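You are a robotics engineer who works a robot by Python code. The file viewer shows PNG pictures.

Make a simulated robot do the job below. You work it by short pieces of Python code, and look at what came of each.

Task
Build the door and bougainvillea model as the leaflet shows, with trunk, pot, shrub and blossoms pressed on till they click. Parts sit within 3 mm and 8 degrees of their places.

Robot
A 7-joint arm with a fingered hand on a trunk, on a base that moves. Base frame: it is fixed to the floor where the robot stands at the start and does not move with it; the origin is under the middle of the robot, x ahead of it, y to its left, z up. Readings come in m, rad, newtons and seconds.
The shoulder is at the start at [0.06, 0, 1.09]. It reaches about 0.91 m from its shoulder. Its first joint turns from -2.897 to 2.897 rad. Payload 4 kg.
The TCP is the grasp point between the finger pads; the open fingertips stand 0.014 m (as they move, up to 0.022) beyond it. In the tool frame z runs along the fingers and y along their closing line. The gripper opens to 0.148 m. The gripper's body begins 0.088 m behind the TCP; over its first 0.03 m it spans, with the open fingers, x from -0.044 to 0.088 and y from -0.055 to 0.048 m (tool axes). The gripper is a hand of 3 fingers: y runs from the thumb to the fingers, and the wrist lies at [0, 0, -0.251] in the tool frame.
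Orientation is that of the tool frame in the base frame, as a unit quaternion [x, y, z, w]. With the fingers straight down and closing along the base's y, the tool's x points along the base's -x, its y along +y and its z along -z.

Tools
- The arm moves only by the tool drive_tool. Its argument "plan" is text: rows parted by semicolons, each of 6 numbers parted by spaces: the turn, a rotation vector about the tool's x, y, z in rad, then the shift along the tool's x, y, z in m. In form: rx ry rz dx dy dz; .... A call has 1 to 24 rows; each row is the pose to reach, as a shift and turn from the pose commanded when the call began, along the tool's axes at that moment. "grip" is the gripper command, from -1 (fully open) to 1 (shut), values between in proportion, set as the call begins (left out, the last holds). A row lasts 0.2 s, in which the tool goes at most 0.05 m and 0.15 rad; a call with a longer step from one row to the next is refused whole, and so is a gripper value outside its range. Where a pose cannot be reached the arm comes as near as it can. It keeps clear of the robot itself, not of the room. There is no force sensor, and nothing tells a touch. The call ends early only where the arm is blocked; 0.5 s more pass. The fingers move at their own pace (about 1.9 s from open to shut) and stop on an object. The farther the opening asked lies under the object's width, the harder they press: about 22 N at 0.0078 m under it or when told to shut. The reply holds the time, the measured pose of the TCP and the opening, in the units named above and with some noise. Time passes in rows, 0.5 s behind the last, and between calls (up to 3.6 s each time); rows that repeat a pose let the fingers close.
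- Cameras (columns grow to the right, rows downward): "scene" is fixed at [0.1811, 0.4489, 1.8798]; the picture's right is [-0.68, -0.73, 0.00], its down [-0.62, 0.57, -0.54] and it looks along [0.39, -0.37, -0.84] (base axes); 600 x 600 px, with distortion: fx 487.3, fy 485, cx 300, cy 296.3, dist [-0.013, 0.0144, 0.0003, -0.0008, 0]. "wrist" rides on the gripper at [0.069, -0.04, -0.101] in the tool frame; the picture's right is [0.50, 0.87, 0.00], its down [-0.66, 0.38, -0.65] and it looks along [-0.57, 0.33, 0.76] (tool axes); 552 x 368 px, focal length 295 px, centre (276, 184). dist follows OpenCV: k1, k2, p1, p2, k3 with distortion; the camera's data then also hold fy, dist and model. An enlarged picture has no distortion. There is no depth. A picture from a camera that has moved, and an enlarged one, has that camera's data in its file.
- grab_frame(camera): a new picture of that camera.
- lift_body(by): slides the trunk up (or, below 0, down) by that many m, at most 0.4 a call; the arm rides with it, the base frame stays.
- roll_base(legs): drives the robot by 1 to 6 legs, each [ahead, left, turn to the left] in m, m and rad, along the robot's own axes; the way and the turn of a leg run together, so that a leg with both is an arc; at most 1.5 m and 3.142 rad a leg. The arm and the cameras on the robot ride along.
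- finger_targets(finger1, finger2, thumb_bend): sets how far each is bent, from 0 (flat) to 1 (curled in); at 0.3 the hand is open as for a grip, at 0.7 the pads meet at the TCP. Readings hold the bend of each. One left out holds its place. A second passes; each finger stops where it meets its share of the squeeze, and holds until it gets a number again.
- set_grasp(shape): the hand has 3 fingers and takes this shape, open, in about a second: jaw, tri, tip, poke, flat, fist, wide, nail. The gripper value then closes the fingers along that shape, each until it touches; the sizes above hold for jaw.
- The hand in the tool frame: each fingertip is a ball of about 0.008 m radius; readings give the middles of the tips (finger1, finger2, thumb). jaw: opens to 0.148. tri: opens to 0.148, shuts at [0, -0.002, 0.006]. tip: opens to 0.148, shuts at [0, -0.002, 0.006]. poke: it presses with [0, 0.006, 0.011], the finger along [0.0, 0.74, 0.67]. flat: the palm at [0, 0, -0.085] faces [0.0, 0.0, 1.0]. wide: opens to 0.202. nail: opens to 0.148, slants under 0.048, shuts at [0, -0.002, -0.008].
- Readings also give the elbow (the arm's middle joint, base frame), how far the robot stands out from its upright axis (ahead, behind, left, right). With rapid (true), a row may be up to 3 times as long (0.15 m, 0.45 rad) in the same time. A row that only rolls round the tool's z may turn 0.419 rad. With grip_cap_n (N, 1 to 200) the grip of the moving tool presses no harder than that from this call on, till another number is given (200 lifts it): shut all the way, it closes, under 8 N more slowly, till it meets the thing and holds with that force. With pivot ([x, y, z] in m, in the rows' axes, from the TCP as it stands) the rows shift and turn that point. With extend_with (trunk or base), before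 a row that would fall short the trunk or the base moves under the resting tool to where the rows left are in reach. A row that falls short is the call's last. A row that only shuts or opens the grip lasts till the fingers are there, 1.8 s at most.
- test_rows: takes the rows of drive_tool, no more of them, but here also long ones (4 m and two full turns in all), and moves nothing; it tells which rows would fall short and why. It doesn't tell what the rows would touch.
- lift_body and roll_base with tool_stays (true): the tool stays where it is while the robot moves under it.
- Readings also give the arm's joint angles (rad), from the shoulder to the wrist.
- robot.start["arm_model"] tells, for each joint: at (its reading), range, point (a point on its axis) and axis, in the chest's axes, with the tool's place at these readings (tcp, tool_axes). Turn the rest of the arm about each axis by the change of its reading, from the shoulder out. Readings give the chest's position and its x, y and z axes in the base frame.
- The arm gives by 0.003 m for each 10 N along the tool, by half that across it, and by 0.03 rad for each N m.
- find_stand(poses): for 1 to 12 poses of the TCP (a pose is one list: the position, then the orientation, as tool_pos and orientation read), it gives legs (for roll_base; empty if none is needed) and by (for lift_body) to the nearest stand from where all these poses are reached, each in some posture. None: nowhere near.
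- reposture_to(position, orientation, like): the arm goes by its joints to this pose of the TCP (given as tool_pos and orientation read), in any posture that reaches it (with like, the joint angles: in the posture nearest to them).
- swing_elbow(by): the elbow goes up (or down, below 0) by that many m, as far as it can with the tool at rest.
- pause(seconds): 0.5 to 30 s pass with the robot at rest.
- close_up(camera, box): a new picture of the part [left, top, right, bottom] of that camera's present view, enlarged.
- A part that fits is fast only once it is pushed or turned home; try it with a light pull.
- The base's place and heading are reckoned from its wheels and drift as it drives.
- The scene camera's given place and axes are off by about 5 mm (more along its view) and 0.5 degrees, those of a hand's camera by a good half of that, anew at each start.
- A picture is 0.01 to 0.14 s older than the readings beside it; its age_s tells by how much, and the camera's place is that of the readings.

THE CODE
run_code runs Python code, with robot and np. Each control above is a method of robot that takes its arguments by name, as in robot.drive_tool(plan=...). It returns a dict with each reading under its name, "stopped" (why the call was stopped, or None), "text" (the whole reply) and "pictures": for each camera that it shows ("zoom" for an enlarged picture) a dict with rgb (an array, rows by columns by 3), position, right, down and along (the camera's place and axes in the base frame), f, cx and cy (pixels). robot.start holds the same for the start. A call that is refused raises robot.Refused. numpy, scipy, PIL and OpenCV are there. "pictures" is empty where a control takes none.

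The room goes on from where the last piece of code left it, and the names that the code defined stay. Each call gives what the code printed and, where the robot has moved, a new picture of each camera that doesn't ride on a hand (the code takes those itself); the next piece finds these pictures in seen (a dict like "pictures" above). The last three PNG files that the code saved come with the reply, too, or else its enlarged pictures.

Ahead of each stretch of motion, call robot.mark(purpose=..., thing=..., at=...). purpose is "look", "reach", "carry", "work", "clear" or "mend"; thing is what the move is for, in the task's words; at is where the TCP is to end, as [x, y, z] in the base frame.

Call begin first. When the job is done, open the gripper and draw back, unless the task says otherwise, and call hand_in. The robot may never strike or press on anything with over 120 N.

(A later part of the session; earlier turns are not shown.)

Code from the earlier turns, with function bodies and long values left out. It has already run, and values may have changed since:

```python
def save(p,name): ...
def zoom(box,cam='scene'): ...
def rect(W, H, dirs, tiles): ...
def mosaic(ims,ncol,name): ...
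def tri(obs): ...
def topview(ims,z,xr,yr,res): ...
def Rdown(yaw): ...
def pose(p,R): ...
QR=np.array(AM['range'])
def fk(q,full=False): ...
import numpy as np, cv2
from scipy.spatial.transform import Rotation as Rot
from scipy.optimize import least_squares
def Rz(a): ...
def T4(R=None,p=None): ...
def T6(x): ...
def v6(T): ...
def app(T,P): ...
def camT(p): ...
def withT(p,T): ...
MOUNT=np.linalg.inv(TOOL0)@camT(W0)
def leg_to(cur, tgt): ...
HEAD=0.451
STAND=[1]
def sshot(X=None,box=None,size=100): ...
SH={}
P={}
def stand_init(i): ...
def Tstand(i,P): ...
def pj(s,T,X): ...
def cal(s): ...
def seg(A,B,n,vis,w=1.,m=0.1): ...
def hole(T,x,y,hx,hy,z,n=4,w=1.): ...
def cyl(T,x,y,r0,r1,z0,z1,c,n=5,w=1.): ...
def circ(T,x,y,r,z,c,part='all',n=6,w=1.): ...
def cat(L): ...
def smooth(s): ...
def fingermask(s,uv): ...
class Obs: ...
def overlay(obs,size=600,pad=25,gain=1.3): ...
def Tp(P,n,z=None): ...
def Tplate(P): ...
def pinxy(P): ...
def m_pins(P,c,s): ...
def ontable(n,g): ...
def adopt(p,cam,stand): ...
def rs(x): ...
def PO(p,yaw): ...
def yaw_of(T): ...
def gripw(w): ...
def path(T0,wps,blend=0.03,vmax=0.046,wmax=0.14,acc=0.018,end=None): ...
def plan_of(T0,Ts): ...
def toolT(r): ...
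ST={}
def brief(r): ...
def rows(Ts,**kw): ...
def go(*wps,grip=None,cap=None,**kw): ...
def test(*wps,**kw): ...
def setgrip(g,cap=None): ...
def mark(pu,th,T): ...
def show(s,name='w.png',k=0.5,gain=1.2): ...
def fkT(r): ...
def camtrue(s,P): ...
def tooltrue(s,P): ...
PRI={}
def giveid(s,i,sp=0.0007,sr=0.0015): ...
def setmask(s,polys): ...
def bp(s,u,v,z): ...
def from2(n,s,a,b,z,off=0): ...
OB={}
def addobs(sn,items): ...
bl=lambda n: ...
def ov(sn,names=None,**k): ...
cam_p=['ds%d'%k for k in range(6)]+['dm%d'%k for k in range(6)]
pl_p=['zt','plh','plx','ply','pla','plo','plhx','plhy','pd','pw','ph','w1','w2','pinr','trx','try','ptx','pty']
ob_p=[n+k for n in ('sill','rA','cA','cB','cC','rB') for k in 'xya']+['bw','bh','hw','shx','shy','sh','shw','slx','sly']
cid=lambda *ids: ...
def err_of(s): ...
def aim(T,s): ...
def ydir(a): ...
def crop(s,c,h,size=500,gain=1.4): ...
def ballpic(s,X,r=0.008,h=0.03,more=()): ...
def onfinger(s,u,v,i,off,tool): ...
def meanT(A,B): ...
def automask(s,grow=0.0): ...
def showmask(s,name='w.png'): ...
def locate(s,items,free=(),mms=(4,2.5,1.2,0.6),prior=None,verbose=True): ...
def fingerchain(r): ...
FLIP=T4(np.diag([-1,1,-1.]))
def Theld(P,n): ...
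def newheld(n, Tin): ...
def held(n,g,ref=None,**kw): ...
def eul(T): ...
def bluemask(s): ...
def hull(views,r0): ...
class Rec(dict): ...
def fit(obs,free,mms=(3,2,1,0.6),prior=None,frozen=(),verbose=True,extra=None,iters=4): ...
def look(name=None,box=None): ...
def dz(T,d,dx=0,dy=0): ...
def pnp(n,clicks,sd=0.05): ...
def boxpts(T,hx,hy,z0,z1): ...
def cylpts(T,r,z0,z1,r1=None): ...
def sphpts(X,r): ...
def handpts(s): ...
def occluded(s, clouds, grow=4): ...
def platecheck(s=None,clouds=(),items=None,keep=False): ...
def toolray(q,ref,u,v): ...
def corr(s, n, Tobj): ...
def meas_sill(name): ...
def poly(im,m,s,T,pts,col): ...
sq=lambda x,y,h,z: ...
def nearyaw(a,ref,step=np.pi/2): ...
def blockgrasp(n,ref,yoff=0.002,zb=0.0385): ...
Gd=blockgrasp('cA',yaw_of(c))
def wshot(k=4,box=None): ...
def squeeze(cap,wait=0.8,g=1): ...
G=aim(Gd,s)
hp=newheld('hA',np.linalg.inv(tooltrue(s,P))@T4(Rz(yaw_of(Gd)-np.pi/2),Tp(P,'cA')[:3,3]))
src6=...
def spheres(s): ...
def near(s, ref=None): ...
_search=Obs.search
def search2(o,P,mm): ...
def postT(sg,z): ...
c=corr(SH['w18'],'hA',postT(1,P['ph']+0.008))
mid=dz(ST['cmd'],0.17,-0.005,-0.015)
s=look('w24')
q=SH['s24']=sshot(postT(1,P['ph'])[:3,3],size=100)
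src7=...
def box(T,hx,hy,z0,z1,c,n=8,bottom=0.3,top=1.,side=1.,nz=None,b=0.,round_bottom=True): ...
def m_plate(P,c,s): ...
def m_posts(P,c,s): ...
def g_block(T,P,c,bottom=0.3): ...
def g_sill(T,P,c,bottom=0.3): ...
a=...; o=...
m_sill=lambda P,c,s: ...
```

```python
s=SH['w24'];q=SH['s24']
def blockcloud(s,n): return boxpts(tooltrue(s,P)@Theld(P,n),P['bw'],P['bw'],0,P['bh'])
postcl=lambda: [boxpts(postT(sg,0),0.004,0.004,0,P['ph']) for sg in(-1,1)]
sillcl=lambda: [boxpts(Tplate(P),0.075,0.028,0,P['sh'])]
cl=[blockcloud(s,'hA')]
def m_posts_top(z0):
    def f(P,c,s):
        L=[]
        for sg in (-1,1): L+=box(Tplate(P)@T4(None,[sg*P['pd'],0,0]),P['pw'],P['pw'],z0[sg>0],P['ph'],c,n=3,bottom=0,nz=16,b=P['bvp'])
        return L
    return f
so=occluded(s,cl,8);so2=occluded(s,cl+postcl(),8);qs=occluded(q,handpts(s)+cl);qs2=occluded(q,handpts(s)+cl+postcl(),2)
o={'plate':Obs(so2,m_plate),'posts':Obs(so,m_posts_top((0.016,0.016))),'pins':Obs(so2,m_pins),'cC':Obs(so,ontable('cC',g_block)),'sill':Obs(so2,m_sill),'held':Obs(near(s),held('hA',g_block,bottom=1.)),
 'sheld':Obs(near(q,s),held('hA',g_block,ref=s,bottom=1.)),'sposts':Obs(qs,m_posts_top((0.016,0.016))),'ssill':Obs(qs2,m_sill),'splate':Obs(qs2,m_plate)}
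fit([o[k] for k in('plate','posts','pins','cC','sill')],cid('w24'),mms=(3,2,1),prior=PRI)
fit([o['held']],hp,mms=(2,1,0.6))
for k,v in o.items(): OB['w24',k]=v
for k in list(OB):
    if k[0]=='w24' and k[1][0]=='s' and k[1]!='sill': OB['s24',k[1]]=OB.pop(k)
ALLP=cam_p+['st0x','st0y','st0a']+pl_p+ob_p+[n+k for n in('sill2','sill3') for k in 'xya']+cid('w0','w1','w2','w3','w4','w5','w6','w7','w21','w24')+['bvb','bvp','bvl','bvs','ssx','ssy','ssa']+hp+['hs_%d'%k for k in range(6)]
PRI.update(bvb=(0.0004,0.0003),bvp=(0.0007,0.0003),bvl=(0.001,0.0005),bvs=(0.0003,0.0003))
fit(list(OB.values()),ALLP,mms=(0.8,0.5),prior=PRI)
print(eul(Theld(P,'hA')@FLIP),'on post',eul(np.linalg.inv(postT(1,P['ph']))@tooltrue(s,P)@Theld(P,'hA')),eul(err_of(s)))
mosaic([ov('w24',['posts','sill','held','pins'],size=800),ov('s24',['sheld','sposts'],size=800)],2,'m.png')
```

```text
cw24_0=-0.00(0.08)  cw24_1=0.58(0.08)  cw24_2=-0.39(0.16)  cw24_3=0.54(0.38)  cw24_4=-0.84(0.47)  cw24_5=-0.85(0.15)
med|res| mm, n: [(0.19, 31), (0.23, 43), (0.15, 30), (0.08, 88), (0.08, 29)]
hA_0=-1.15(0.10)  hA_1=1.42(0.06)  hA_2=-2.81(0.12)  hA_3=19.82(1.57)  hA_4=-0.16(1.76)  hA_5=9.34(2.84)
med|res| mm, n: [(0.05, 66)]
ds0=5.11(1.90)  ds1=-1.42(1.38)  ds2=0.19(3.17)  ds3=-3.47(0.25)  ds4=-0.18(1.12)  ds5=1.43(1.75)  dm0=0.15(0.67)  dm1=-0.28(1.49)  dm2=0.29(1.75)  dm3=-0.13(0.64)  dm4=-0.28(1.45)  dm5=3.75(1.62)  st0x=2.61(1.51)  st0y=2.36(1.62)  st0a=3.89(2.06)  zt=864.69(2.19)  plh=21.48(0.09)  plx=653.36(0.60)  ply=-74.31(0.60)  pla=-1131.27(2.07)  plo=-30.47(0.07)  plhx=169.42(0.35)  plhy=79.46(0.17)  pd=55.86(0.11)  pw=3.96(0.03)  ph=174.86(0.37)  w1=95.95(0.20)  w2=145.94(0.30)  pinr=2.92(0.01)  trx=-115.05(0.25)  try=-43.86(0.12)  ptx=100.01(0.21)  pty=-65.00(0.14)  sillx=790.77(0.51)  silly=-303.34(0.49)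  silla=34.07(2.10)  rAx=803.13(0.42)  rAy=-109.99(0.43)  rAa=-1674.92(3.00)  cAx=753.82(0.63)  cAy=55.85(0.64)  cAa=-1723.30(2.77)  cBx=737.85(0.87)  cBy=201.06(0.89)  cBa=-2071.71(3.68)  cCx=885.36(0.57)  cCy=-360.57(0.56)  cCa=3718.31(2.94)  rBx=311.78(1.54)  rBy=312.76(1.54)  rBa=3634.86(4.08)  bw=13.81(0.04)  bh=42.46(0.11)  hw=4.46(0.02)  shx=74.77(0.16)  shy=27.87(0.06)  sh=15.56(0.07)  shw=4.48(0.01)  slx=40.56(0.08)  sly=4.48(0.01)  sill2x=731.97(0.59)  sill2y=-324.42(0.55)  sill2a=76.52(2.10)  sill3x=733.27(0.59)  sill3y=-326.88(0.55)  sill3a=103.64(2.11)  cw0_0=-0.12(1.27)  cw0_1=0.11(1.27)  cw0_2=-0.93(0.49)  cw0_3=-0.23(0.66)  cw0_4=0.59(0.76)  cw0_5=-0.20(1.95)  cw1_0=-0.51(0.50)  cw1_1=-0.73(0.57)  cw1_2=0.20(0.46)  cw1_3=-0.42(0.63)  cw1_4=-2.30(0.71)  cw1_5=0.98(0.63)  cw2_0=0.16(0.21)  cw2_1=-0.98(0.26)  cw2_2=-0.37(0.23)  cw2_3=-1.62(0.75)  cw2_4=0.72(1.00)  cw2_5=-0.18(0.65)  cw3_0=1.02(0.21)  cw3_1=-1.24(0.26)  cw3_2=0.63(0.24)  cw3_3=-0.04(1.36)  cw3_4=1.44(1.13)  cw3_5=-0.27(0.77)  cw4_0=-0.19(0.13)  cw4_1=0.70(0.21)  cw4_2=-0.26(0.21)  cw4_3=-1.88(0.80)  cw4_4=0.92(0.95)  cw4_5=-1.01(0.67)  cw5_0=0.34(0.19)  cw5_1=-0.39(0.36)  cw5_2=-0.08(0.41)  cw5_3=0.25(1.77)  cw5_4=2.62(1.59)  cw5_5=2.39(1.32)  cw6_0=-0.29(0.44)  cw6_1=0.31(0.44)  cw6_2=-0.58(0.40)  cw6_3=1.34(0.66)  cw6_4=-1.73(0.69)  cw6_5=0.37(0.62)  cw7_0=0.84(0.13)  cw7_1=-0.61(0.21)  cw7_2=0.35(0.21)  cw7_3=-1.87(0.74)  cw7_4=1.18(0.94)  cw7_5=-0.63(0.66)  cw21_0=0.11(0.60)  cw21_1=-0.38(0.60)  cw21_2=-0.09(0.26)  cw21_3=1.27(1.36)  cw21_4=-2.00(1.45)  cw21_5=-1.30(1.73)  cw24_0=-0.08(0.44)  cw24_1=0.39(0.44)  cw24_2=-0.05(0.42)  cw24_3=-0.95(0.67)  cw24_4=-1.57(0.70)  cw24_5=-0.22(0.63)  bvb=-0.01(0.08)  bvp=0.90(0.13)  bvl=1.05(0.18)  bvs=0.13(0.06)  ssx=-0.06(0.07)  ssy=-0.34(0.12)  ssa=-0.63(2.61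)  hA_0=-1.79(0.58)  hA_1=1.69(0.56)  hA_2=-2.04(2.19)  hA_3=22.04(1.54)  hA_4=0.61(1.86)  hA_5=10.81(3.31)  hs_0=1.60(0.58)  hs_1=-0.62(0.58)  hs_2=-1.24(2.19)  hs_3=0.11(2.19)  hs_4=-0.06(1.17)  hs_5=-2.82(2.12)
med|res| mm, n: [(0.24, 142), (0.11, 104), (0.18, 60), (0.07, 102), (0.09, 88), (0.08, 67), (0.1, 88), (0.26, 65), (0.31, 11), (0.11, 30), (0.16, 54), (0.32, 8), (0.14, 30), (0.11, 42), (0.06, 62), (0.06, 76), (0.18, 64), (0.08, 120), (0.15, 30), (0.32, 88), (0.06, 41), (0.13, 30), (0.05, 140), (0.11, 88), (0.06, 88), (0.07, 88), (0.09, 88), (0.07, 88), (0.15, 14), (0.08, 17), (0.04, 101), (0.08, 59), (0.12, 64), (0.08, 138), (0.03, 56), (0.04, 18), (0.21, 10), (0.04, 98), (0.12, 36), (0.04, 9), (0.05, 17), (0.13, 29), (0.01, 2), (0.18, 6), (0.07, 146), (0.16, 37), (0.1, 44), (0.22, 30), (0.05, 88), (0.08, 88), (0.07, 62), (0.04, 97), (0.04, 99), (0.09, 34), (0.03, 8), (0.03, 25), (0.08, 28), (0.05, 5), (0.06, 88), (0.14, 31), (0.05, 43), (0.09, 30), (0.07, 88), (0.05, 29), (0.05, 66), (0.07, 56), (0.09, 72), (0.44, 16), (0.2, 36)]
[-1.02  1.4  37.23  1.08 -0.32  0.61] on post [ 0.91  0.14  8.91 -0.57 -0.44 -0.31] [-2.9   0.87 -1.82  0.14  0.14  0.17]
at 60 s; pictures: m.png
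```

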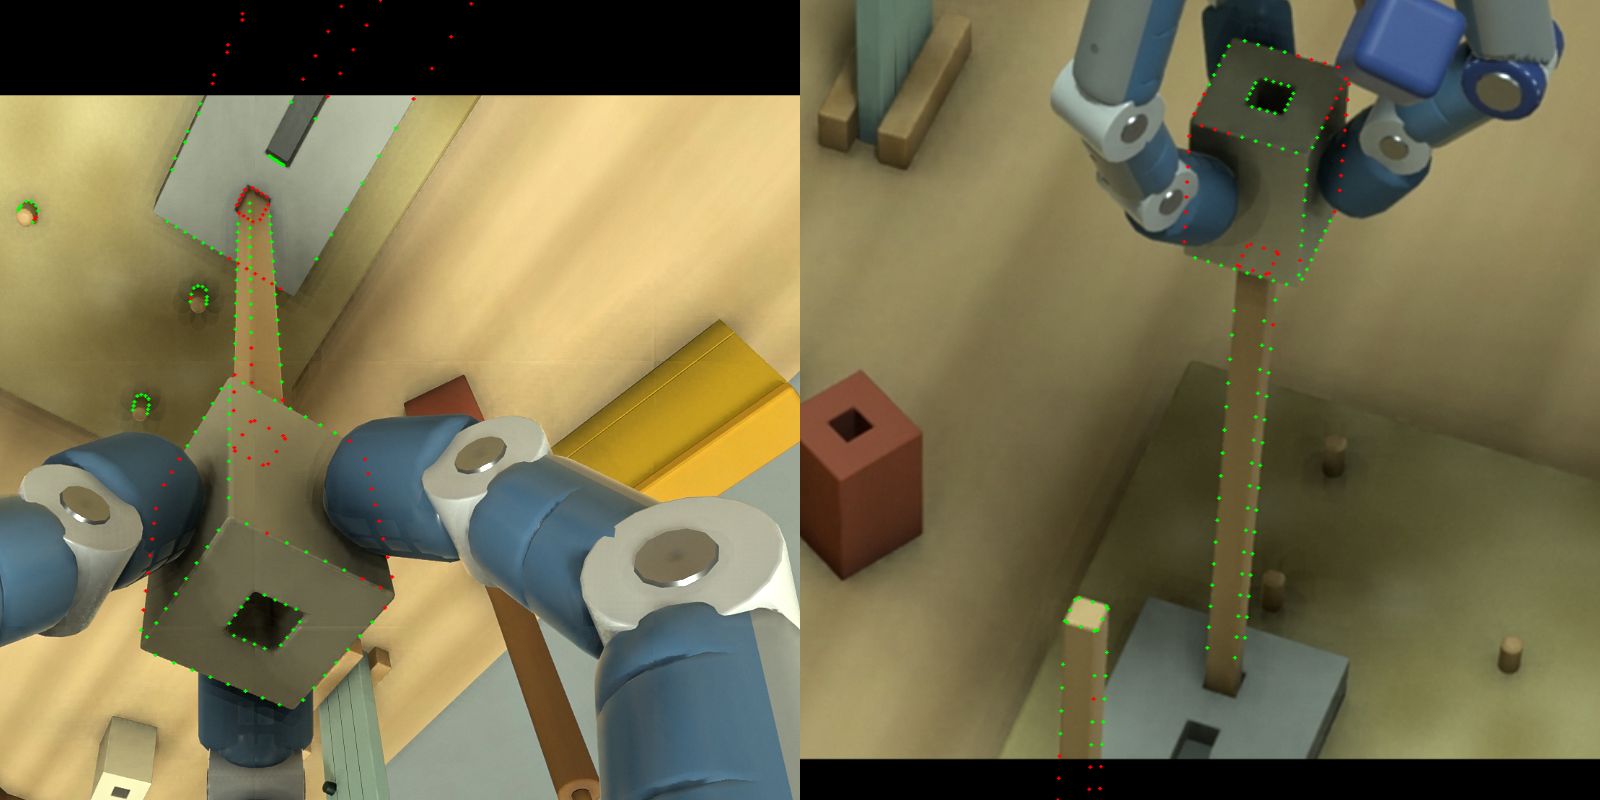

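```python
def g_sill_on(P,c,s): return g_sill(Tplate(P)@T4(Rz(P['ssa']),[P['ssx'],P['ssy'],P['ssz']]),P,c,bottom=0.1)
P['ssz']=0.;m_sill=g_sill_on
OB['w24','sill'].fn=m_sill;OB['s24','ssill'].fn=m_sill
fit([OB['w24','sill'],OB['s24','ssill']],['ssx','ssy','ssz','ssa'],mms=(1,0.6))
STACK={-1:P['sh'],1:P['sh']}   # height of the stack on each post
CLOUDS=[]   # further things standing on the plate
def meas_block(n,sg,extra=(),name=None,pic=True,pre=None):
    hp=['%s_%d'%(n,k) for k in range(6)]
    s=look(name);q=sshot(postT(sg,P['ph']-0.02)[:3,3],size=90)
    if pre is not None: P.update(zip(cid(s['id']),v6(np.linalg.inv(Tstand(s['stand'],P)@s['tool'])@s['cmd']@err_of(pre))))
    oh=Obs(near(s),held(n,g_block,bottom=1.));fit([oh],hp,mms=(3,1.5,0.6),verbose=False)
    cl=[blockcloud(s,n)];st=[boxpts(postT(g,0),P['bw'],P['bw'],P['sh'],STACK[g]) for g in(-1,1) if STACK[g]>0.02]+CLOUDS
    so=occluded(s,cl+st,8);so2=occluded(s,cl+postcl()+st,8);so3=occluded(s,cl+postcl()+st+sillcl(),8)
    o=[Obs(so3,m_plate),Obs(so,m_posts_top((STACK[-1],STACK[1]))),Obs(so3,m_pins),Obs(so2,m_sill)]+[Obs(so3,f) for f in extra]
    fit(o,cid(s['id']),mms=(3,1.5,0.8),prior=PRI,verbose=False)
    a=eul(np.linalg.inv(postT(sg,P['ph']))@tooltrue(s,P)@Theld(P,n))
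    os_=Obs(near(q,s),held(n,g_block,ref=s,bottom=1.))
    fit(o+[oh,os_],cid(s['id'])+hp,mms=(0.8,0.5),prior=PRI,verbose=False)
    s['off']=np.linalg.inv(postT(sg,P['ph']))@tooltrue(s,P)@Theld(P,n)
    print('wrist only',a,'\nboth',eul(s['off']),'in hand',eul(Theld(P,n)@FLIP),'err',eul(err_of(s)),[(round(float(np.median(np.abs(x.res(P)/x.ppm[x.ok]))),2),int(x.ok.sum())) for x in o+[oh,os_] if x.ok.any()])
    if pic: mosaic([overlay([oh]+o[1:2]+o[3:4]),overlay([os_],pad=60)],2,'m.png')
    return s
c=corr(SH['w24'],'hA',postT(1,P['ph']+0.0018))
mark('carry','cream block',c)
rows([meanT(ST['cmd'],c),c,c])
s=meas_block('hA',1,[ontable('cC',g_block)])
```

```text
ssx=-0.26(0.06)  ssy=-0.46(0.12)  ssz=0.93(0.17)  ssa=-1.31(2.59)
med|res| mm, n: [(0.07, 29), (0.06, 16)]
t 60.3 pos [0.6757, -0.1243, 1.0997] w 0.0268 q [-1.868, -0.709, -1.641, 1.593, -0.71, 1.489, 0.257] elbow [0.4113, -0.3223, 1.3429] stopped None
["joints allow a turn about the tool's z of: [3.142, -3.491]"]
wrist only [-0.26  1.38  1.33  0.59 -0.08  0.06] 
both [-0.35  1.25  0.42  0.55 -0.15 -0.05] in hand [-1.09  1.6  37.43  0.6  -0.34  0.84] err [-2.42  1.85 -0.6   0.07  0.   -0.01] [(0.14, 31), (0.06, 38), (0.15, 30), (0.07, 31), (0.07, 88), (0.04, 66), (0.09, 59)]
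at 60 s; pictures: scene, m.png
```

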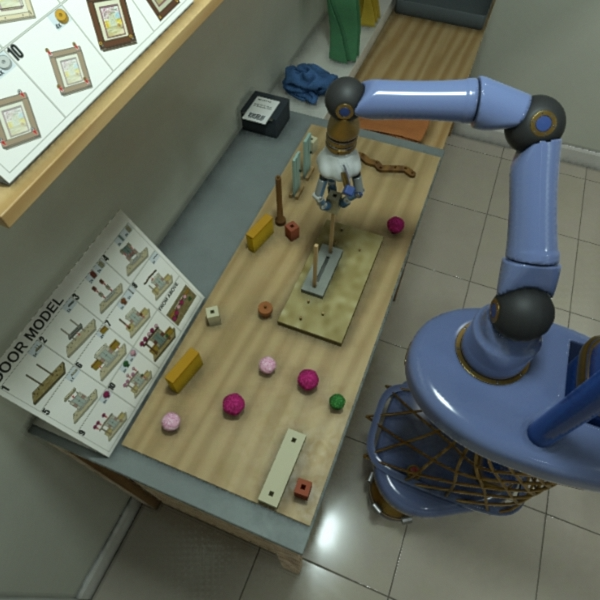

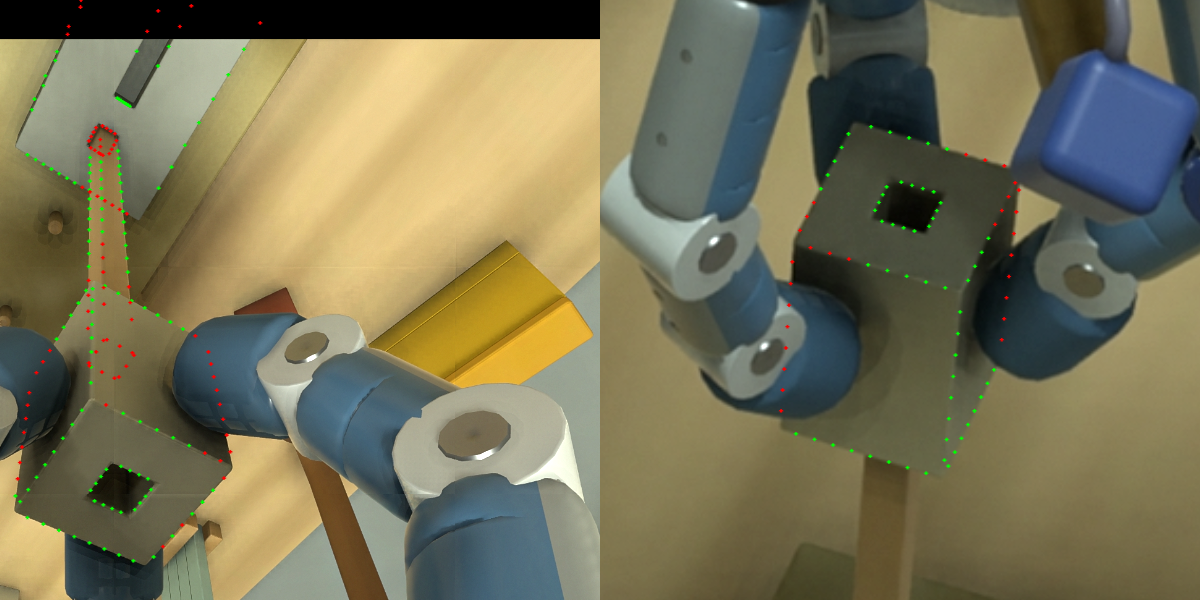

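```python
def shift(T,du=0,dv=0,dzz=0,da=0):
    T=T.copy();R=Tplate(P)[:3,:3];T[:3,3]+=R@np.array([du,dv,dzz]);T[:3,:3]=Rz(da)@T[:3,:3];return T
c=shift(ST['cmd'],0.0003,-0.0012,0.0003)
rows([c])
s=meas_block('hA',1,[ontable('cC',g_block)],pic=False);mosaic([np.zeros((8,8,3))],1,'z.png')
```

```text
t 60.9 pos [0.6744, -0.1256, 1.1] w 0.0268 q [-1.861, -0.707, -1.635, 1.599, -0.707, 1.487, 0.255] elbow [0.4083, -0.3198, 1.345] stopped None
["joints allow a turn about the tool's z of: [3.142, -3.491]"]
wrist only [-0.09  0.15  2.35  0.89 -0.03  0.  ] 
both [-0.22  0.04  1.19  0.9  -0.11 -0.08] in hand [-1.12  1.77 37.57  0.33 -0.29  0.85] err [-2.21  1.63 -1.21 -0.   -0.01  0.01] [(0.15, 31), (0.06, 38), (0.07, 30), (0.1, 31), (0.09, 88), (0.05, 66), (0.07, 59)]
at 61 s; pictures: scene, z.png
```

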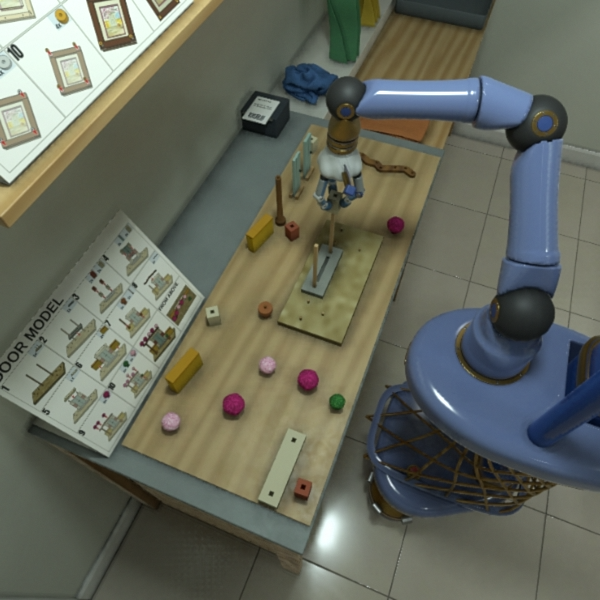

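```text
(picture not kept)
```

```python
c=ST['cmd'].copy();mark('work','cream block',dz(c,-0.005))
rows([dz(c,-0.0015),dz(c,-0.003),dz(c,-0.005)])
s=meas_block('hA',1,[ontable('cC',g_block)])
```

```text
t 61.9 pos [0.6746, -0.1249, 1.0925] w 0.0286 q [-1.859, -0.71, -1.641, 1.616, -0.714, 1.471, 0.262] elbow [0.404, -0.3224, 1.3425] stopped None
["joints allow a turn about the tool's z of: [3.142, -3.491]"]
wrist only [-0.24 -0.31 -4.67  1.27 -0.33  0.19] 
both [-0.28 -0.35 -5.43  1.22 -0.36  0.23] in hand [-1.25  1.59 37.56 -0.01 -0.54  0.55] err [-2.02  1.4   0.41  0.02 -0.   -0.01] [(0.11, 30), (0.06, 37), (0.11, 28), (0.08, 31), (0.06, 88), (0.05, 67), (0.09, 59)]
at 62 s; pictures: scene, m.png
```

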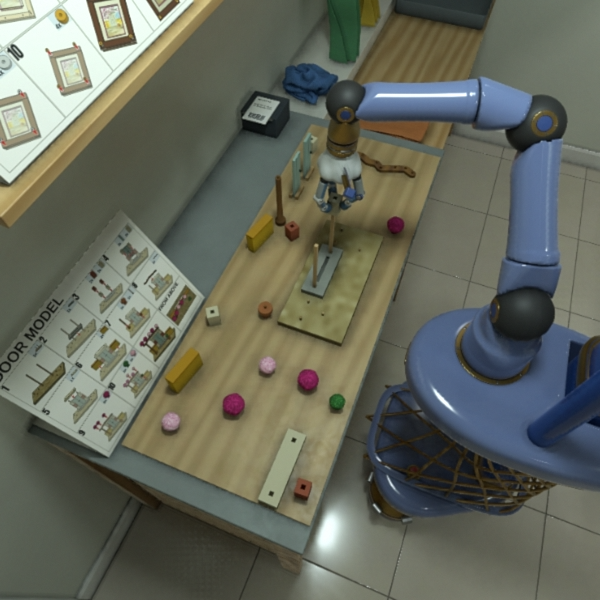

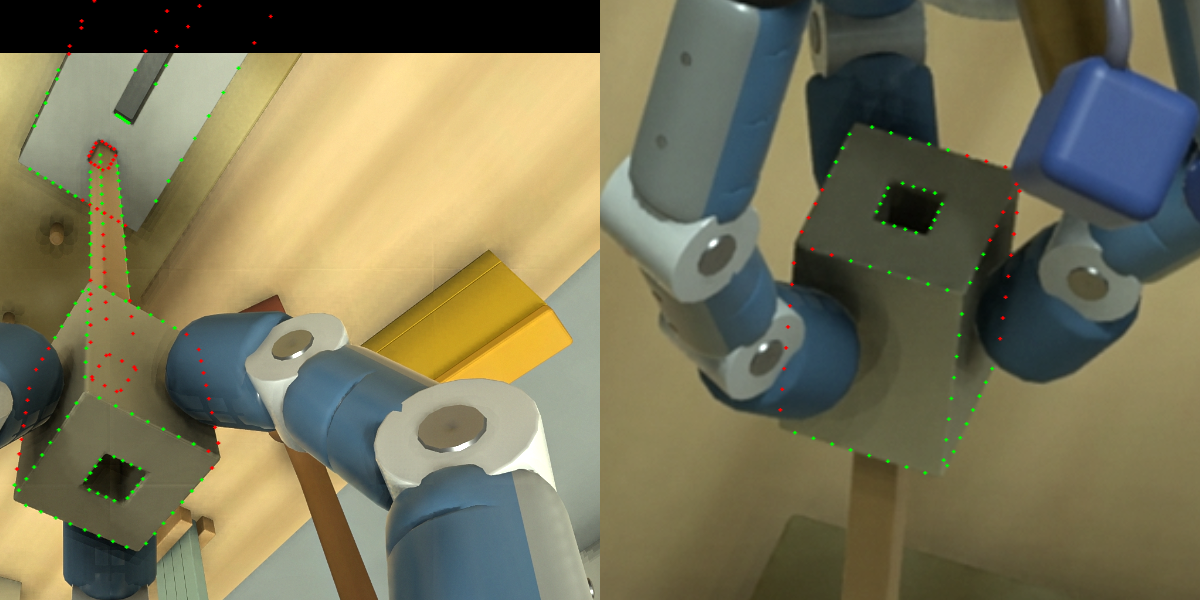

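```python
def slide_down(s,n,sg,zfinal):
    # carry the block down the post as far as the palm allows
    zb=Theld(P,n)[2,3];zr=max(zfinal+0.0012,P['ph']-(zb+0.077))
    z0=(np.linalg.inv(Tplate(P))@tooltrue(s,P)@Theld(P,n))[2,3]
    a=corr(s,n,postT(sg,z0-0.012));e=corr(s,n,postT(sg,zr))
    mark('carry',NAME[0],e);go(a,e,vmax=0.025,acc=0.008,end=0.004);print('left to slide',zr-zfinal);return e
NAME=['cream block']
e=slide_down(s,'hA',1,0.0165)
mark('clear','cream block',dz(e,0.115))
rows([e],grip=gripw(0.06));print(ST['r']['fingertips'])
save(sshot(postT(1,0.07)[:3,3],size=90),'a.png')
```

```text
t 63.8 pos [0.6764, -0.124, 0.9842] w 0.0287 q [-1.915, -0.822, -1.798, 1.789, -0.84, 1.251, 0.358] elbow [0.4378, -0.3367, 1.3109] stopped None
["joints allow a turn about the tool's z of: [2.967, -3.665]"]
left to slide 0.04380649478304989
t 65.2 pos [0.6764, -0.1236, 0.9841] w 0.0606 q [-1.916, -0.824, -1.798, 1.791, -0.84, 1.251, 0.358] elbow [0.4378, -0.3367, 1.3109] stopped None
["joints allow a turn about the tool's z of: [2.967, -3.665]"]
[[0.0326, 0.0193, 0.0056], [-0.0333, 0.0179, 0.006], [-0.0008, -0.0372, 0.006]]
at 65 s; pictures: scene, a.png
```

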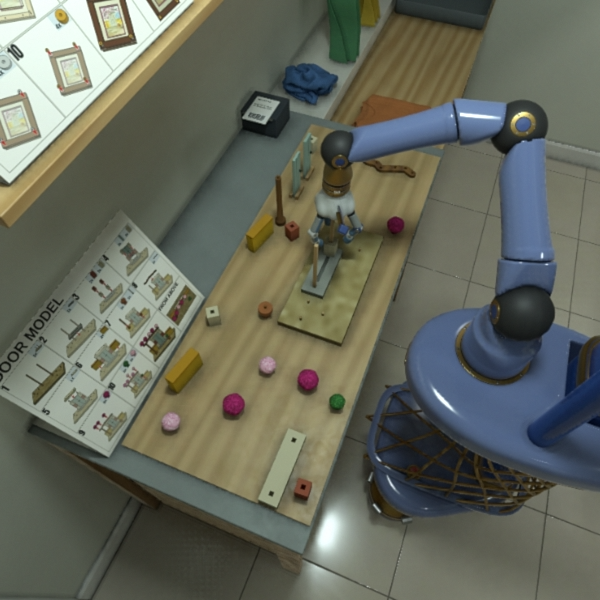

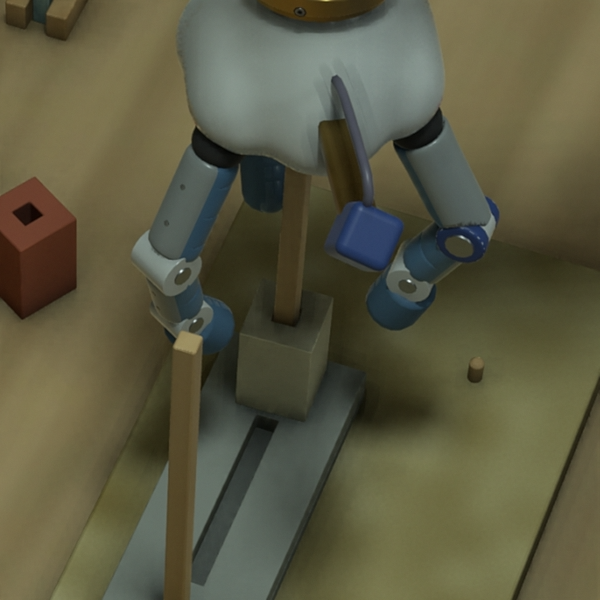

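```python
PLACED={}
def placed_block(n,sg,z):
    P.update({n+'px':0.,n+'py':0.,n+'pz':z,n+'pa':0.})
    def T(P): return Tplate(P)@T4(Rz(P[n+'pa']),[sg*P['pd']+P[n+'px'],P[n+'py'],P[n+'pz']])
    f=lambda P,c,s: box(T(P),P['bw'],P['bw'],0,P['bh'],c,bottom=0.2,b=P['bvb'])
    PLACED[n]=(T,f);return f
def check_block(n,sg,z,s=None):
    f=placed_block(n,sg,z);s=s or look();q=sshot(postT(sg,z+0.02)[:3,3],size=70)
    o=[Obs(occluded(near(q,s),postcl(),1),f)]
    fit(o,[n+'px',n+'py',n+'pa',n+'pz'],mms=(2,1,0.6),prior={n+'px':(0,0.0003),n+'py':(0,0.0003),n+'pz':(z,0.001)});print('yaw deg',np.degrees(P[n+'pa']));STACK[sg]=z+0.0428;return o
def recheck(n,g,X=None,size=60,s=None):
    q=sshot(np.array([P[n+'x'],P[n+'y'],P['zt']+0.02]),size=size);old=[P[n+k] for k in 'xya'];o=[Obs(near(q,s) if s else q,ontable(n,g))]
    fit(o,[n+k for k in 'xya'],mms=(2,1,0.6),verbose=False);print(n,'moved',(np.array([P[n+k] for k in 'xya'])-old)*1000,'res',np.median(np.abs(o[0].res(P)/o[0].ppm[o[0].ok])),o[0].ok.sum());return o
s=look();o1=check_block('cA',1,0.0165,s);o2=recheck('cB',g_block)
Gd=blockgrasp('cB',HEAD);print(np.degrees(yaw_of(Gd)))
up=ST['cmd'].copy();up[2,3]=1.105;H=dz(Gd,0.03);mid=dz(Gd,0.17,-0.02,-0.05)
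test(up,mid,H)
mosaic([overlay(o1),overlay(o2)],2,'m.png')
```

```text
cApx=0.19(0.27)  cApy=-0.12(0.08)  cApa=34.67(3.38)  cApz=17.18(0.36)
med|res| mm, n: [(0.12, 61)]
yaw deg 1.9866835685098538
cB moved [0.0438 0.0338 0.3381] res 0.09534944884409727 88
61.319071828476524
14 rows
would fall short: row 11, 12, 13, 14 (row 11: joint 1 at its end (1 is at the shoulder); short by 0.018 m and 0.0 rad; another posture of the arm reaches the last pose; with extend_with the robot looks for a place from which the rows are in reach)
fingertips at the last pose, as now bent (base frame): [[0.718, 0.23, 0.927], [0.776, 0.199, 0.927], [0.719, 0.165, 0.927]]
at 65 s; pictures: scene, m.png
```

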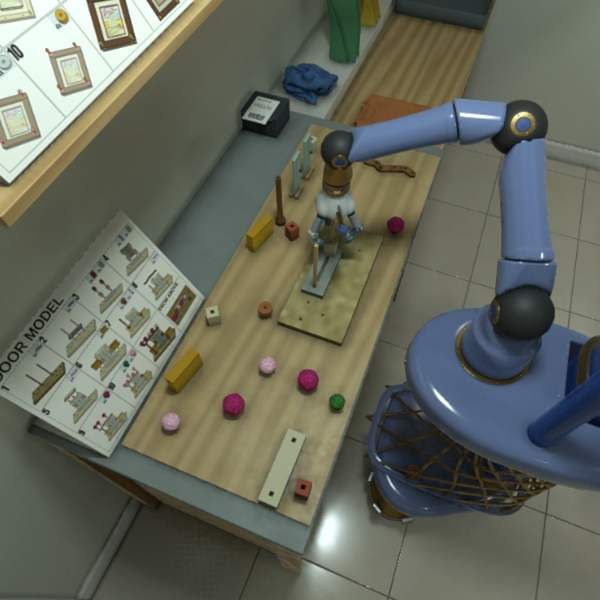

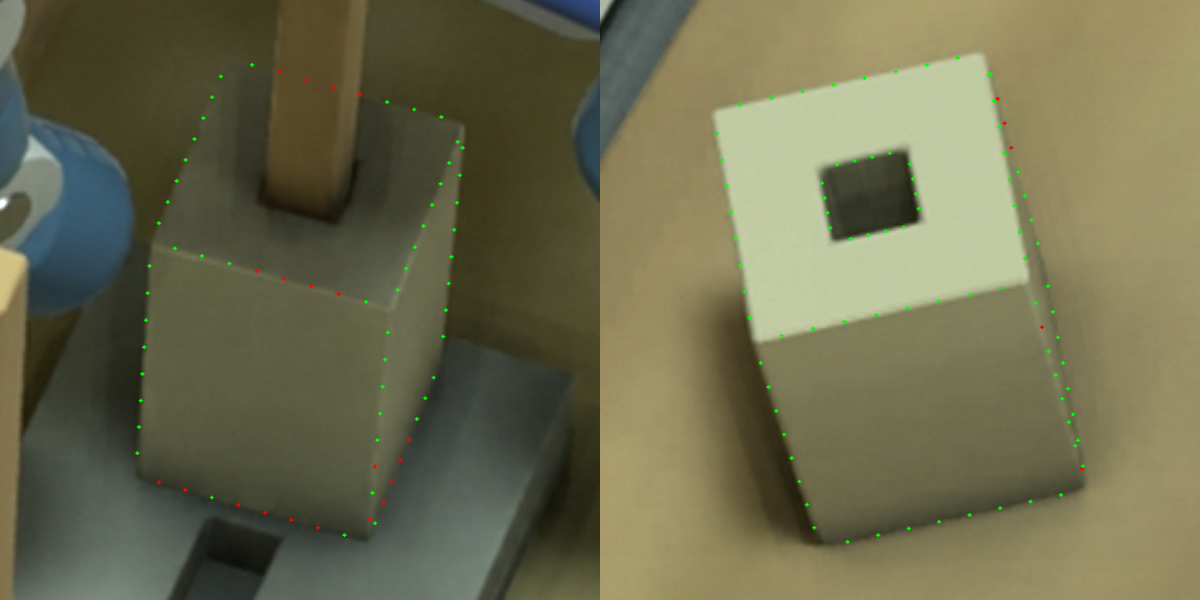

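```python
def chestT(r=None):
    r=r or ST['r'];C=np.array(r['chest axes']).T;u,_,vt=np.linalg.svd(C);return T4(u@vt,r['chest position'])
def ik(T,qi,C=None,q3=None,w=0.02):
    Tl=np.linalg.inv(chestT() if C is None else C)@T
    def rs(q):
        p,R=fk(q);e=[(p-Tl[:3,3])*10,Rot.from_matrix(R.T@Tl[:3,:3]).as_rotvec()*2,(q-qi)*w*0.1]
        if q3 is not None: e.append([(q[2]-q3)*0.3])
        return np.concatenate(e)
    so=least_squares(rs,np.clip(qi,QR[:,0]+1e-3,QR[:,1]-1e-3),bounds=(QR[:,0],QR[:,1]));return so.x,np.linalg.norm(so.fun[:6])/10
qn=np.array(ST['r']['joint angles'])
up=ST['cmd'].copy();up[2,3]=1.125
qa,e=ik(up,qn);print(qa,e)
for z,back in((1.10,0.07),(1.12,0.1)):
  tgt=dz(Gd,z-Gd[2,3],*(-back*ydir(0.65))[:2])
  for q3 in(0,0.3,0.6):
    qb,e=ik(tgt,np.array([0,0.8,0,1.0,0,1.3,0]),q3=q3);C=chestT()
    tr=[(app(C,fk(qa+(qb-qa)*t)[0]),np.degrees(np.arccos(-fk(qa+(qb-qa)*t)[1][2,2]))) for t in np.linspace(0,1,7)]
    print(z,q3,qb,round(e,5));print('   ',[(p.round(3).tolist(),int(a)) for p,a in tr])
```

```text
[-1.8923 -0.6899 -1.6355  1.515  -0.6789  1.5701  0.2389] 1.3672006536701196e-07
code63:17: RuntimeWarning: invalid value encountered in arccos
  tr=[(app(C,fk(qa+(qb-qa)*t)[0]),np.degrees(np.arccos(-fk(qa+(qb-qa)*t)[1][2,2]))) for t in np.linspace(0,1,7)]
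1.1 0 [-0.1983  0.6742  0.      0.9416  0.0001  1.5256 -0.4202] 0.0
Traceback (most recent call last):
  File "code63", line 18, in <module>
    print(z,q3,qb,round(e,5));print('   ',[(p.round(3).tolist(),int(a)) for p,a in tr])
                                                                ~~~^^^
ValueError: cannot convert float NaN to integer
at 65 s; pictures: none, as the robot has not moved
```

```python
def jpath(qa,qb,n=7):
    C=chestT();return [(app(C,fk(qa+(qb-qa)*t)[0]).round(3).tolist(),int(np.degrees(np.arccos(np.clip(-fk(qa+(qb-qa)*t)[1][2,2],-1,1))))) for t in np.linspace(0,1,n)]
for z,back in((1.10,0.05),(1.12,0.1)):
  tgt=dz(Gd,z-Gd[2,3],*(-back*ydir(0.65))[:2])
  for q3 in(-0.4,0,0.4):
    qb,e=ik(tgt,np.array([0,0.8,0,1.0,0,1.3,0]),q3=q3)
    print(z,q3,qb,round(e,5));print('   ',jpath(qa,qb))
```

```text
1.1 -0.4 [-0.3553  0.7962 -0.4     0.7653  0.2824  1.619  -0.5367] 0.0
    [([0.673, -0.124, 1.125], 0), ([0.656, -0.121, 1.255], 12), ([0.624, -0.074, 1.338], 22), ([0.609, 0.007, 1.358], 25), ([0.623, 0.091, 1.312], 23), ([0.658, 0.148, 1.217], 14), ([0.697, 0.169, 1.1], 0)]
1.1 0 [-0.1983  0.7736  0.      0.7654  0.0001  1.6024 -0.4202] 0.0
    [([0.673, -0.124, 1.125], 0), ([0.657, -0.119, 1.267], 15), ([0.622, -0.066, 1.354], 26), ([0.605, 0.021, 1.368], 30), ([0.622, 0.105, 1.311], 26), ([0.659, 0.156, 1.21], 16), ([0.697, 0.169, 1.1], 0)]
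1.1 0.4 [-0.0413  0.7961  0.4     0.7654 -0.2822  1.619  -0.3037] 0.0
    [([0.673, -0.124, 1.125], 0), ([0.655, -0.117, 1.28], 18), ([0.615, -0.055, 1.37], 30), ([0.598, 0.04, 1.375], 35), ([0.618, 0.124, 1.305], 31), ([0.657, 0.167, 1.199], 18), ([0.697, 0.169, 1.1], 0)]
1.12 -0.4 [-0.4228  0.5791 -0.4     1.0822  0.2151  1.5184 -0.5472] 0.0
    [([0.673, -0.124, 1.125], 0), ([0.654, -0.118, 1.233], 11), ([0.624, -0.08, 1.303], 18), ([0.606, -0.016, 1.323], 21), ([0.609, 0.054, 1.291], 19), ([0.631, 0.109, 1.217], 11), ([0.657, 0.139, 1.12], 0)]
1.12 0 [-0.1983  0.5545  0.      1.0823  0.0001  1.5047 -0.4202] 0.0
    [([0.673, -0.124, 1.125], 0), ([0.654, -0.119, 1.246], 13), ([0.621, -0.077, 1.321], 22), ([0.603, -0.008, 1.336], 25), ([0.609, 0.064, 1.294], 22), ([0.632, 0.114, 1.212], 14), ([0.657, 0.139, 1.12], 0)]
1.12 0.4 [ 0.0262  0.579   0.4     1.0823 -0.2149  1.5184 -0.2932] 0.0
    [([0.673, -0.124, 1.125], 0), ([0.652, -0.119, 1.259], 15), ([0.615, -0.071, 1.338], 26), ([0.597, 0.006, 1.346], 30), ([0.608, 0.078, 1.29], 26), ([0.633, 0.123, 1.202], 16), ([0.657, 0.139, 1.12], 0)]
at 65 s; pictures: none, as the robot has not moved
```

```python
up=ST['cmd'].copy();up[2,3]=1.14
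mark('clear','cream block',up);go(up,end=0.025)
tgt=dz(Gd,1.14-Gd[2,3],*(-0.11*ydir(0.65))[:2]);qb,e=ik(tgt,np.array([0,0.8,0,1.0,0,1.3,0]),q3=-0.35);print(qb,jpath(np.array(ST['r']['joint angles']),qb))
mark('reach','cream block',H)
r=robot.reposture_to(position=[float(x) for x in tgt[:3,3]],orientation=[float(x) for x in Rot.from_matrix(tgt[:3,:3]).as_quat()],like=[float(x) for x in qb]);brief(r);ST['r']=r;ST['cmd']=tgt.copy()
print(eul(np.linalg.inv(tgt)@toolT(r)))
test(dz(H,0.05),H)
```

```text
t 66.7 pos [0.6733, -0.1244, 1.1398] w 0.0607 q [-1.897, -0.682, -1.625, 1.477, -0.672, 1.604, 0.23] elbow [0.4099, -0.3114, 1.3531] stopped None
["joints allow a turn about the tool's z of: [3.142, -3.491]"]
[-0.3977  0.5386 -0.35    1.081   0.1768  1.5492 -0.5283] [([0.673, -0.124, 1.141], 0), ([0.65, -0.119, 1.246], 11), ([0.619, -0.081, 1.314], 18), ([0.599, -0.019, 1.333], 21), ([0.601, 0.049, 1.303], 19), ([0.622, 0.103, 1.232], 11), ([0.649, 0.133, 1.14], 0)]
t 69.4 pos [0.6489, 0.1328, 1.1414] w 0.0607 q [-0.419, 0.546, -0.393, 1.073, 0.202, 1.56, -0.539] elbow [0.3755, -0.0382, 1.3597] stopped None
[ 0.42 -0.2  -1.4   0.17  0.19  0.14]
8 rows
every row is in reach
fingertips at the last pose, as now bent (base frame): [[0.717, 0.232, 0.927], [0.775, 0.2, 0.927], [0.719, 0.166, 0.927]]
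at 69 s; pictures: scene
```

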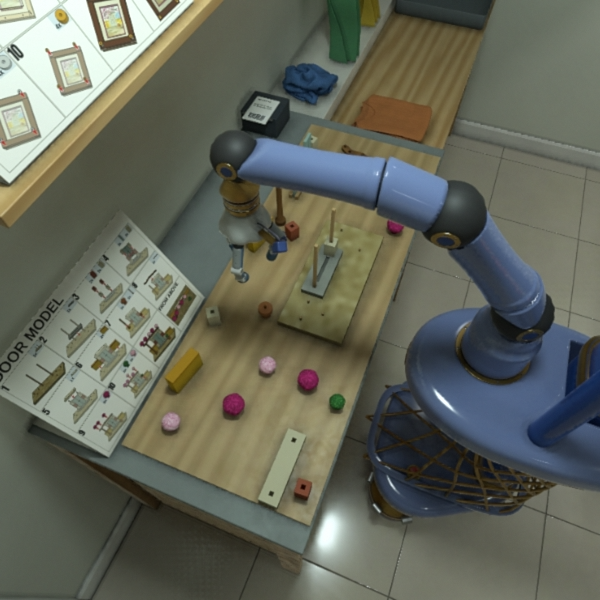

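```python
def grip_block(n,hn,Gd,thing):
    s=look();o=locate(s,[(n,ontable(n,g_block))],verbose=False);res=np.median(np.abs(o[0].res(P)/o[0].ppm[o[0].ok]))
    Tb=T4(Rz(yaw_of(Gd)-np.pi/2),Tp(P,n)[:3,3]);print('block in tool',eul(np.linalg.inv(tooltrue(s,P))@Tb@FLIP),'err',eul(err_of(s)),res,o[0].ok.sum())
    im=overlay(o,pad=60)
    if res>0.2 or o[0].ok.sum()<50: mosaic([im],1,'m.png');raise RuntimeError('bad fit')
    G=aim(Gd,s);mark('reach',thing,G);go(G,acc=0.012,end=0.005);squeeze(10,0.5)
    s=look(box=(140,0,410,270));hp=newheld(hn,np.linalg.inv(Gd)@Tb)
    o=[Obs(near(s),held(hn,g_block))];fit(o,hp,mms=(5,3,2,1,0.6));print('in hand',eul(Theld(P,hn)@FLIP))
    mosaic([im,overlay(o,pad=120)],2,'m.png');return s
go(dz(H,0.06,-0.008,-0.006),H,grip=gripw(0.064),blend=0.04)
s=grip_block('cB','hB',Gd,'cream block')
```

```text
t 71.4 pos [0.7388, 0.1995, 0.9342] w 0.0644 q [-0.3, 1.082, -0.302, 0.724, 0.274, 1.365, -0.518] elbow [0.4686, 0.023, 1.2154] stopped None
["joints allow a turn about the tool's z of: [3.665, -2.618]"]
block in tool [ 3.62  1.04 69.04 -0.04 -0.18 -0.34] err [-3.84  0.99 -0.53  0.04  0.18  0.34] 0.05905583079543093 88
t 72.3 pos [0.7327, 0.2003, 0.9017] w 0.0644 q [-0.314, 1.089, -0.293, 0.808, 0.272, 1.276, -0.531] elbow [0.4685, 0.0242, 1.2172] stopped None
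["joints allow a turn about the tool's z of: [3.665, -2.618]"]
t 74.6 pos [0.733, 0.2002, 0.9018] w 0.0247 q [-0.314, 1.089, -0.293, 0.81, 0.272, 1.276, -0.531] elbow [0.4685, 0.0242, 1.2172] stopped None
["joints allow a turn about the tool's z of: [3.665, -2.618]"]
75.1 [[0.019, 0.0102, 0.0049], [-0.0206, 0.0111, 0.0055], [0.0001, -0.0146, 0.0053]] 0.025
hB_0=-0.31(0.11)  hB_1=2.80(0.07)  hB_2=-1.98(0.14)  hB_3=25.97(2.27)  hB_4=-8.97(2.33)  hB_5=-30.21(3.23)
med|res| mm, n: [(0.05, 64)]
in hand [-0.61  3.8  36.55  1.49 -0.51 -1.73]
at 75 s; pictures: scene, m.png
```

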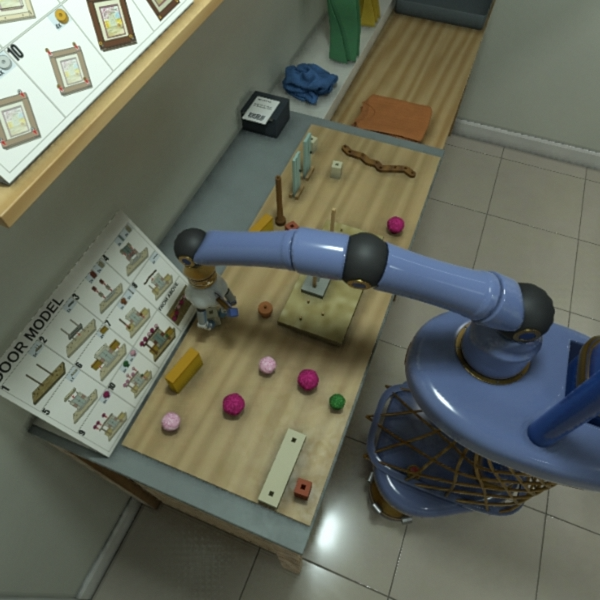

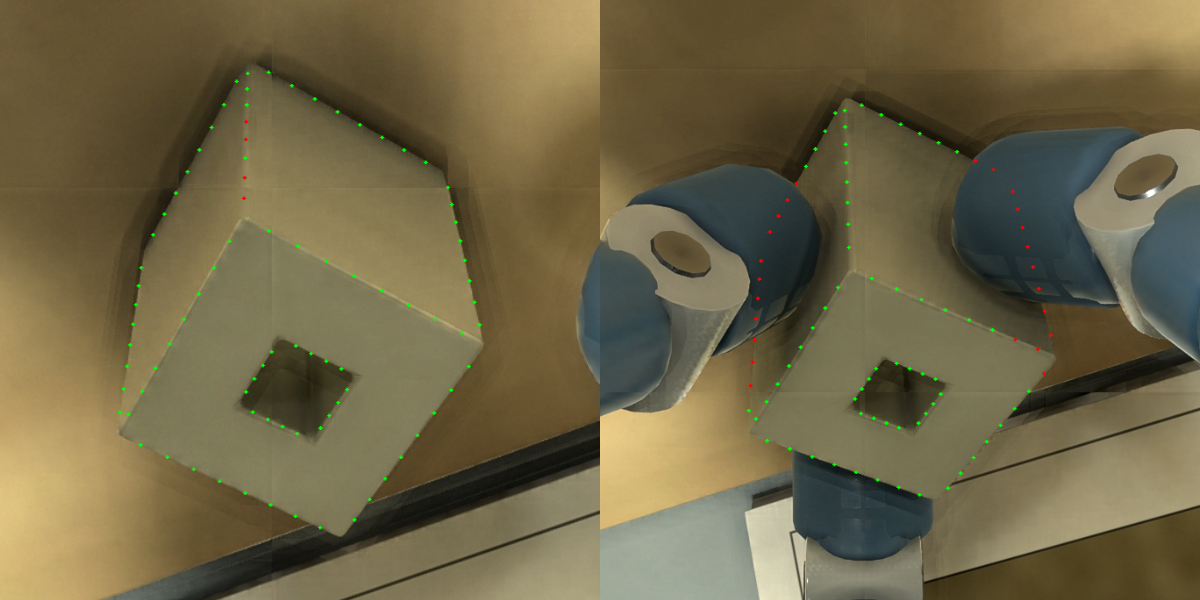

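```python
def carry_block(hn,sg,ref,thing,k=0,via=None):
    Tg=postT(sg,P['ph']+0.007)@T4(Rz(k*np.pi/2));c=Tg@np.linalg.inv(Theld(P,hn))@np.linalg.inv(ref)
    mark('carry',thing,c);a=ST['cmd'].copy();top=dz(c,0.016)
    mid=meanT(a,c);mid[:3,3]=0.75*a[:3,3]+0.25*c[:3,3];mid[2,3]=top[2,3]
    go(dz(a,0.035),*(via or [mid]),top,c,blend=0.05,end=0.006,acc=0.015);print(ST['r']['fingertips'])
E0=T6(np.array([-0.002,0.001,-0.0008,0,0,0]))
carry_block('hB',-1,E0,'cream block')
LM=[ontable('rA',g_block),ontable('cC',g_block)]
s=meas_block('hB',-1,LM);show(s)
```

```text
t 77.9 pos [0.6235, -0.0239, 1.1033] w 0.0264 q [-0.394, 0.204, -0.541, 1.688, 0.122, 1.258, -0.133] elbow [0.3145, -0.1231, 1.4146] stopped None
["joints allow a turn about the tool's z of: [4.014, -2.967]"]
[[0.019, 0.0107, 0.0047], [-0.0206, 0.0111, 0.0055], [-0.0002, -0.0153, 0.0037]]
wrist only [-1.91 -0.83  7.18 -1.01  0.8  -0.  ] 
both [-1.85 -0.8   7.21 -1.01  0.83 -0.08] in hand [-0.31  4.07 36.14  2.34  0.29 -1.63] err [-0.48 -0.01 -0.61  0.17  0.01  0.  ] [(0.42, 24), (0.08, 67), (0.14, 10), (0.04, 75), (0.08, 88), (0.05, 66), (0.04, 46)]
at 78 s; pictures: scene, m.png, w.png
```

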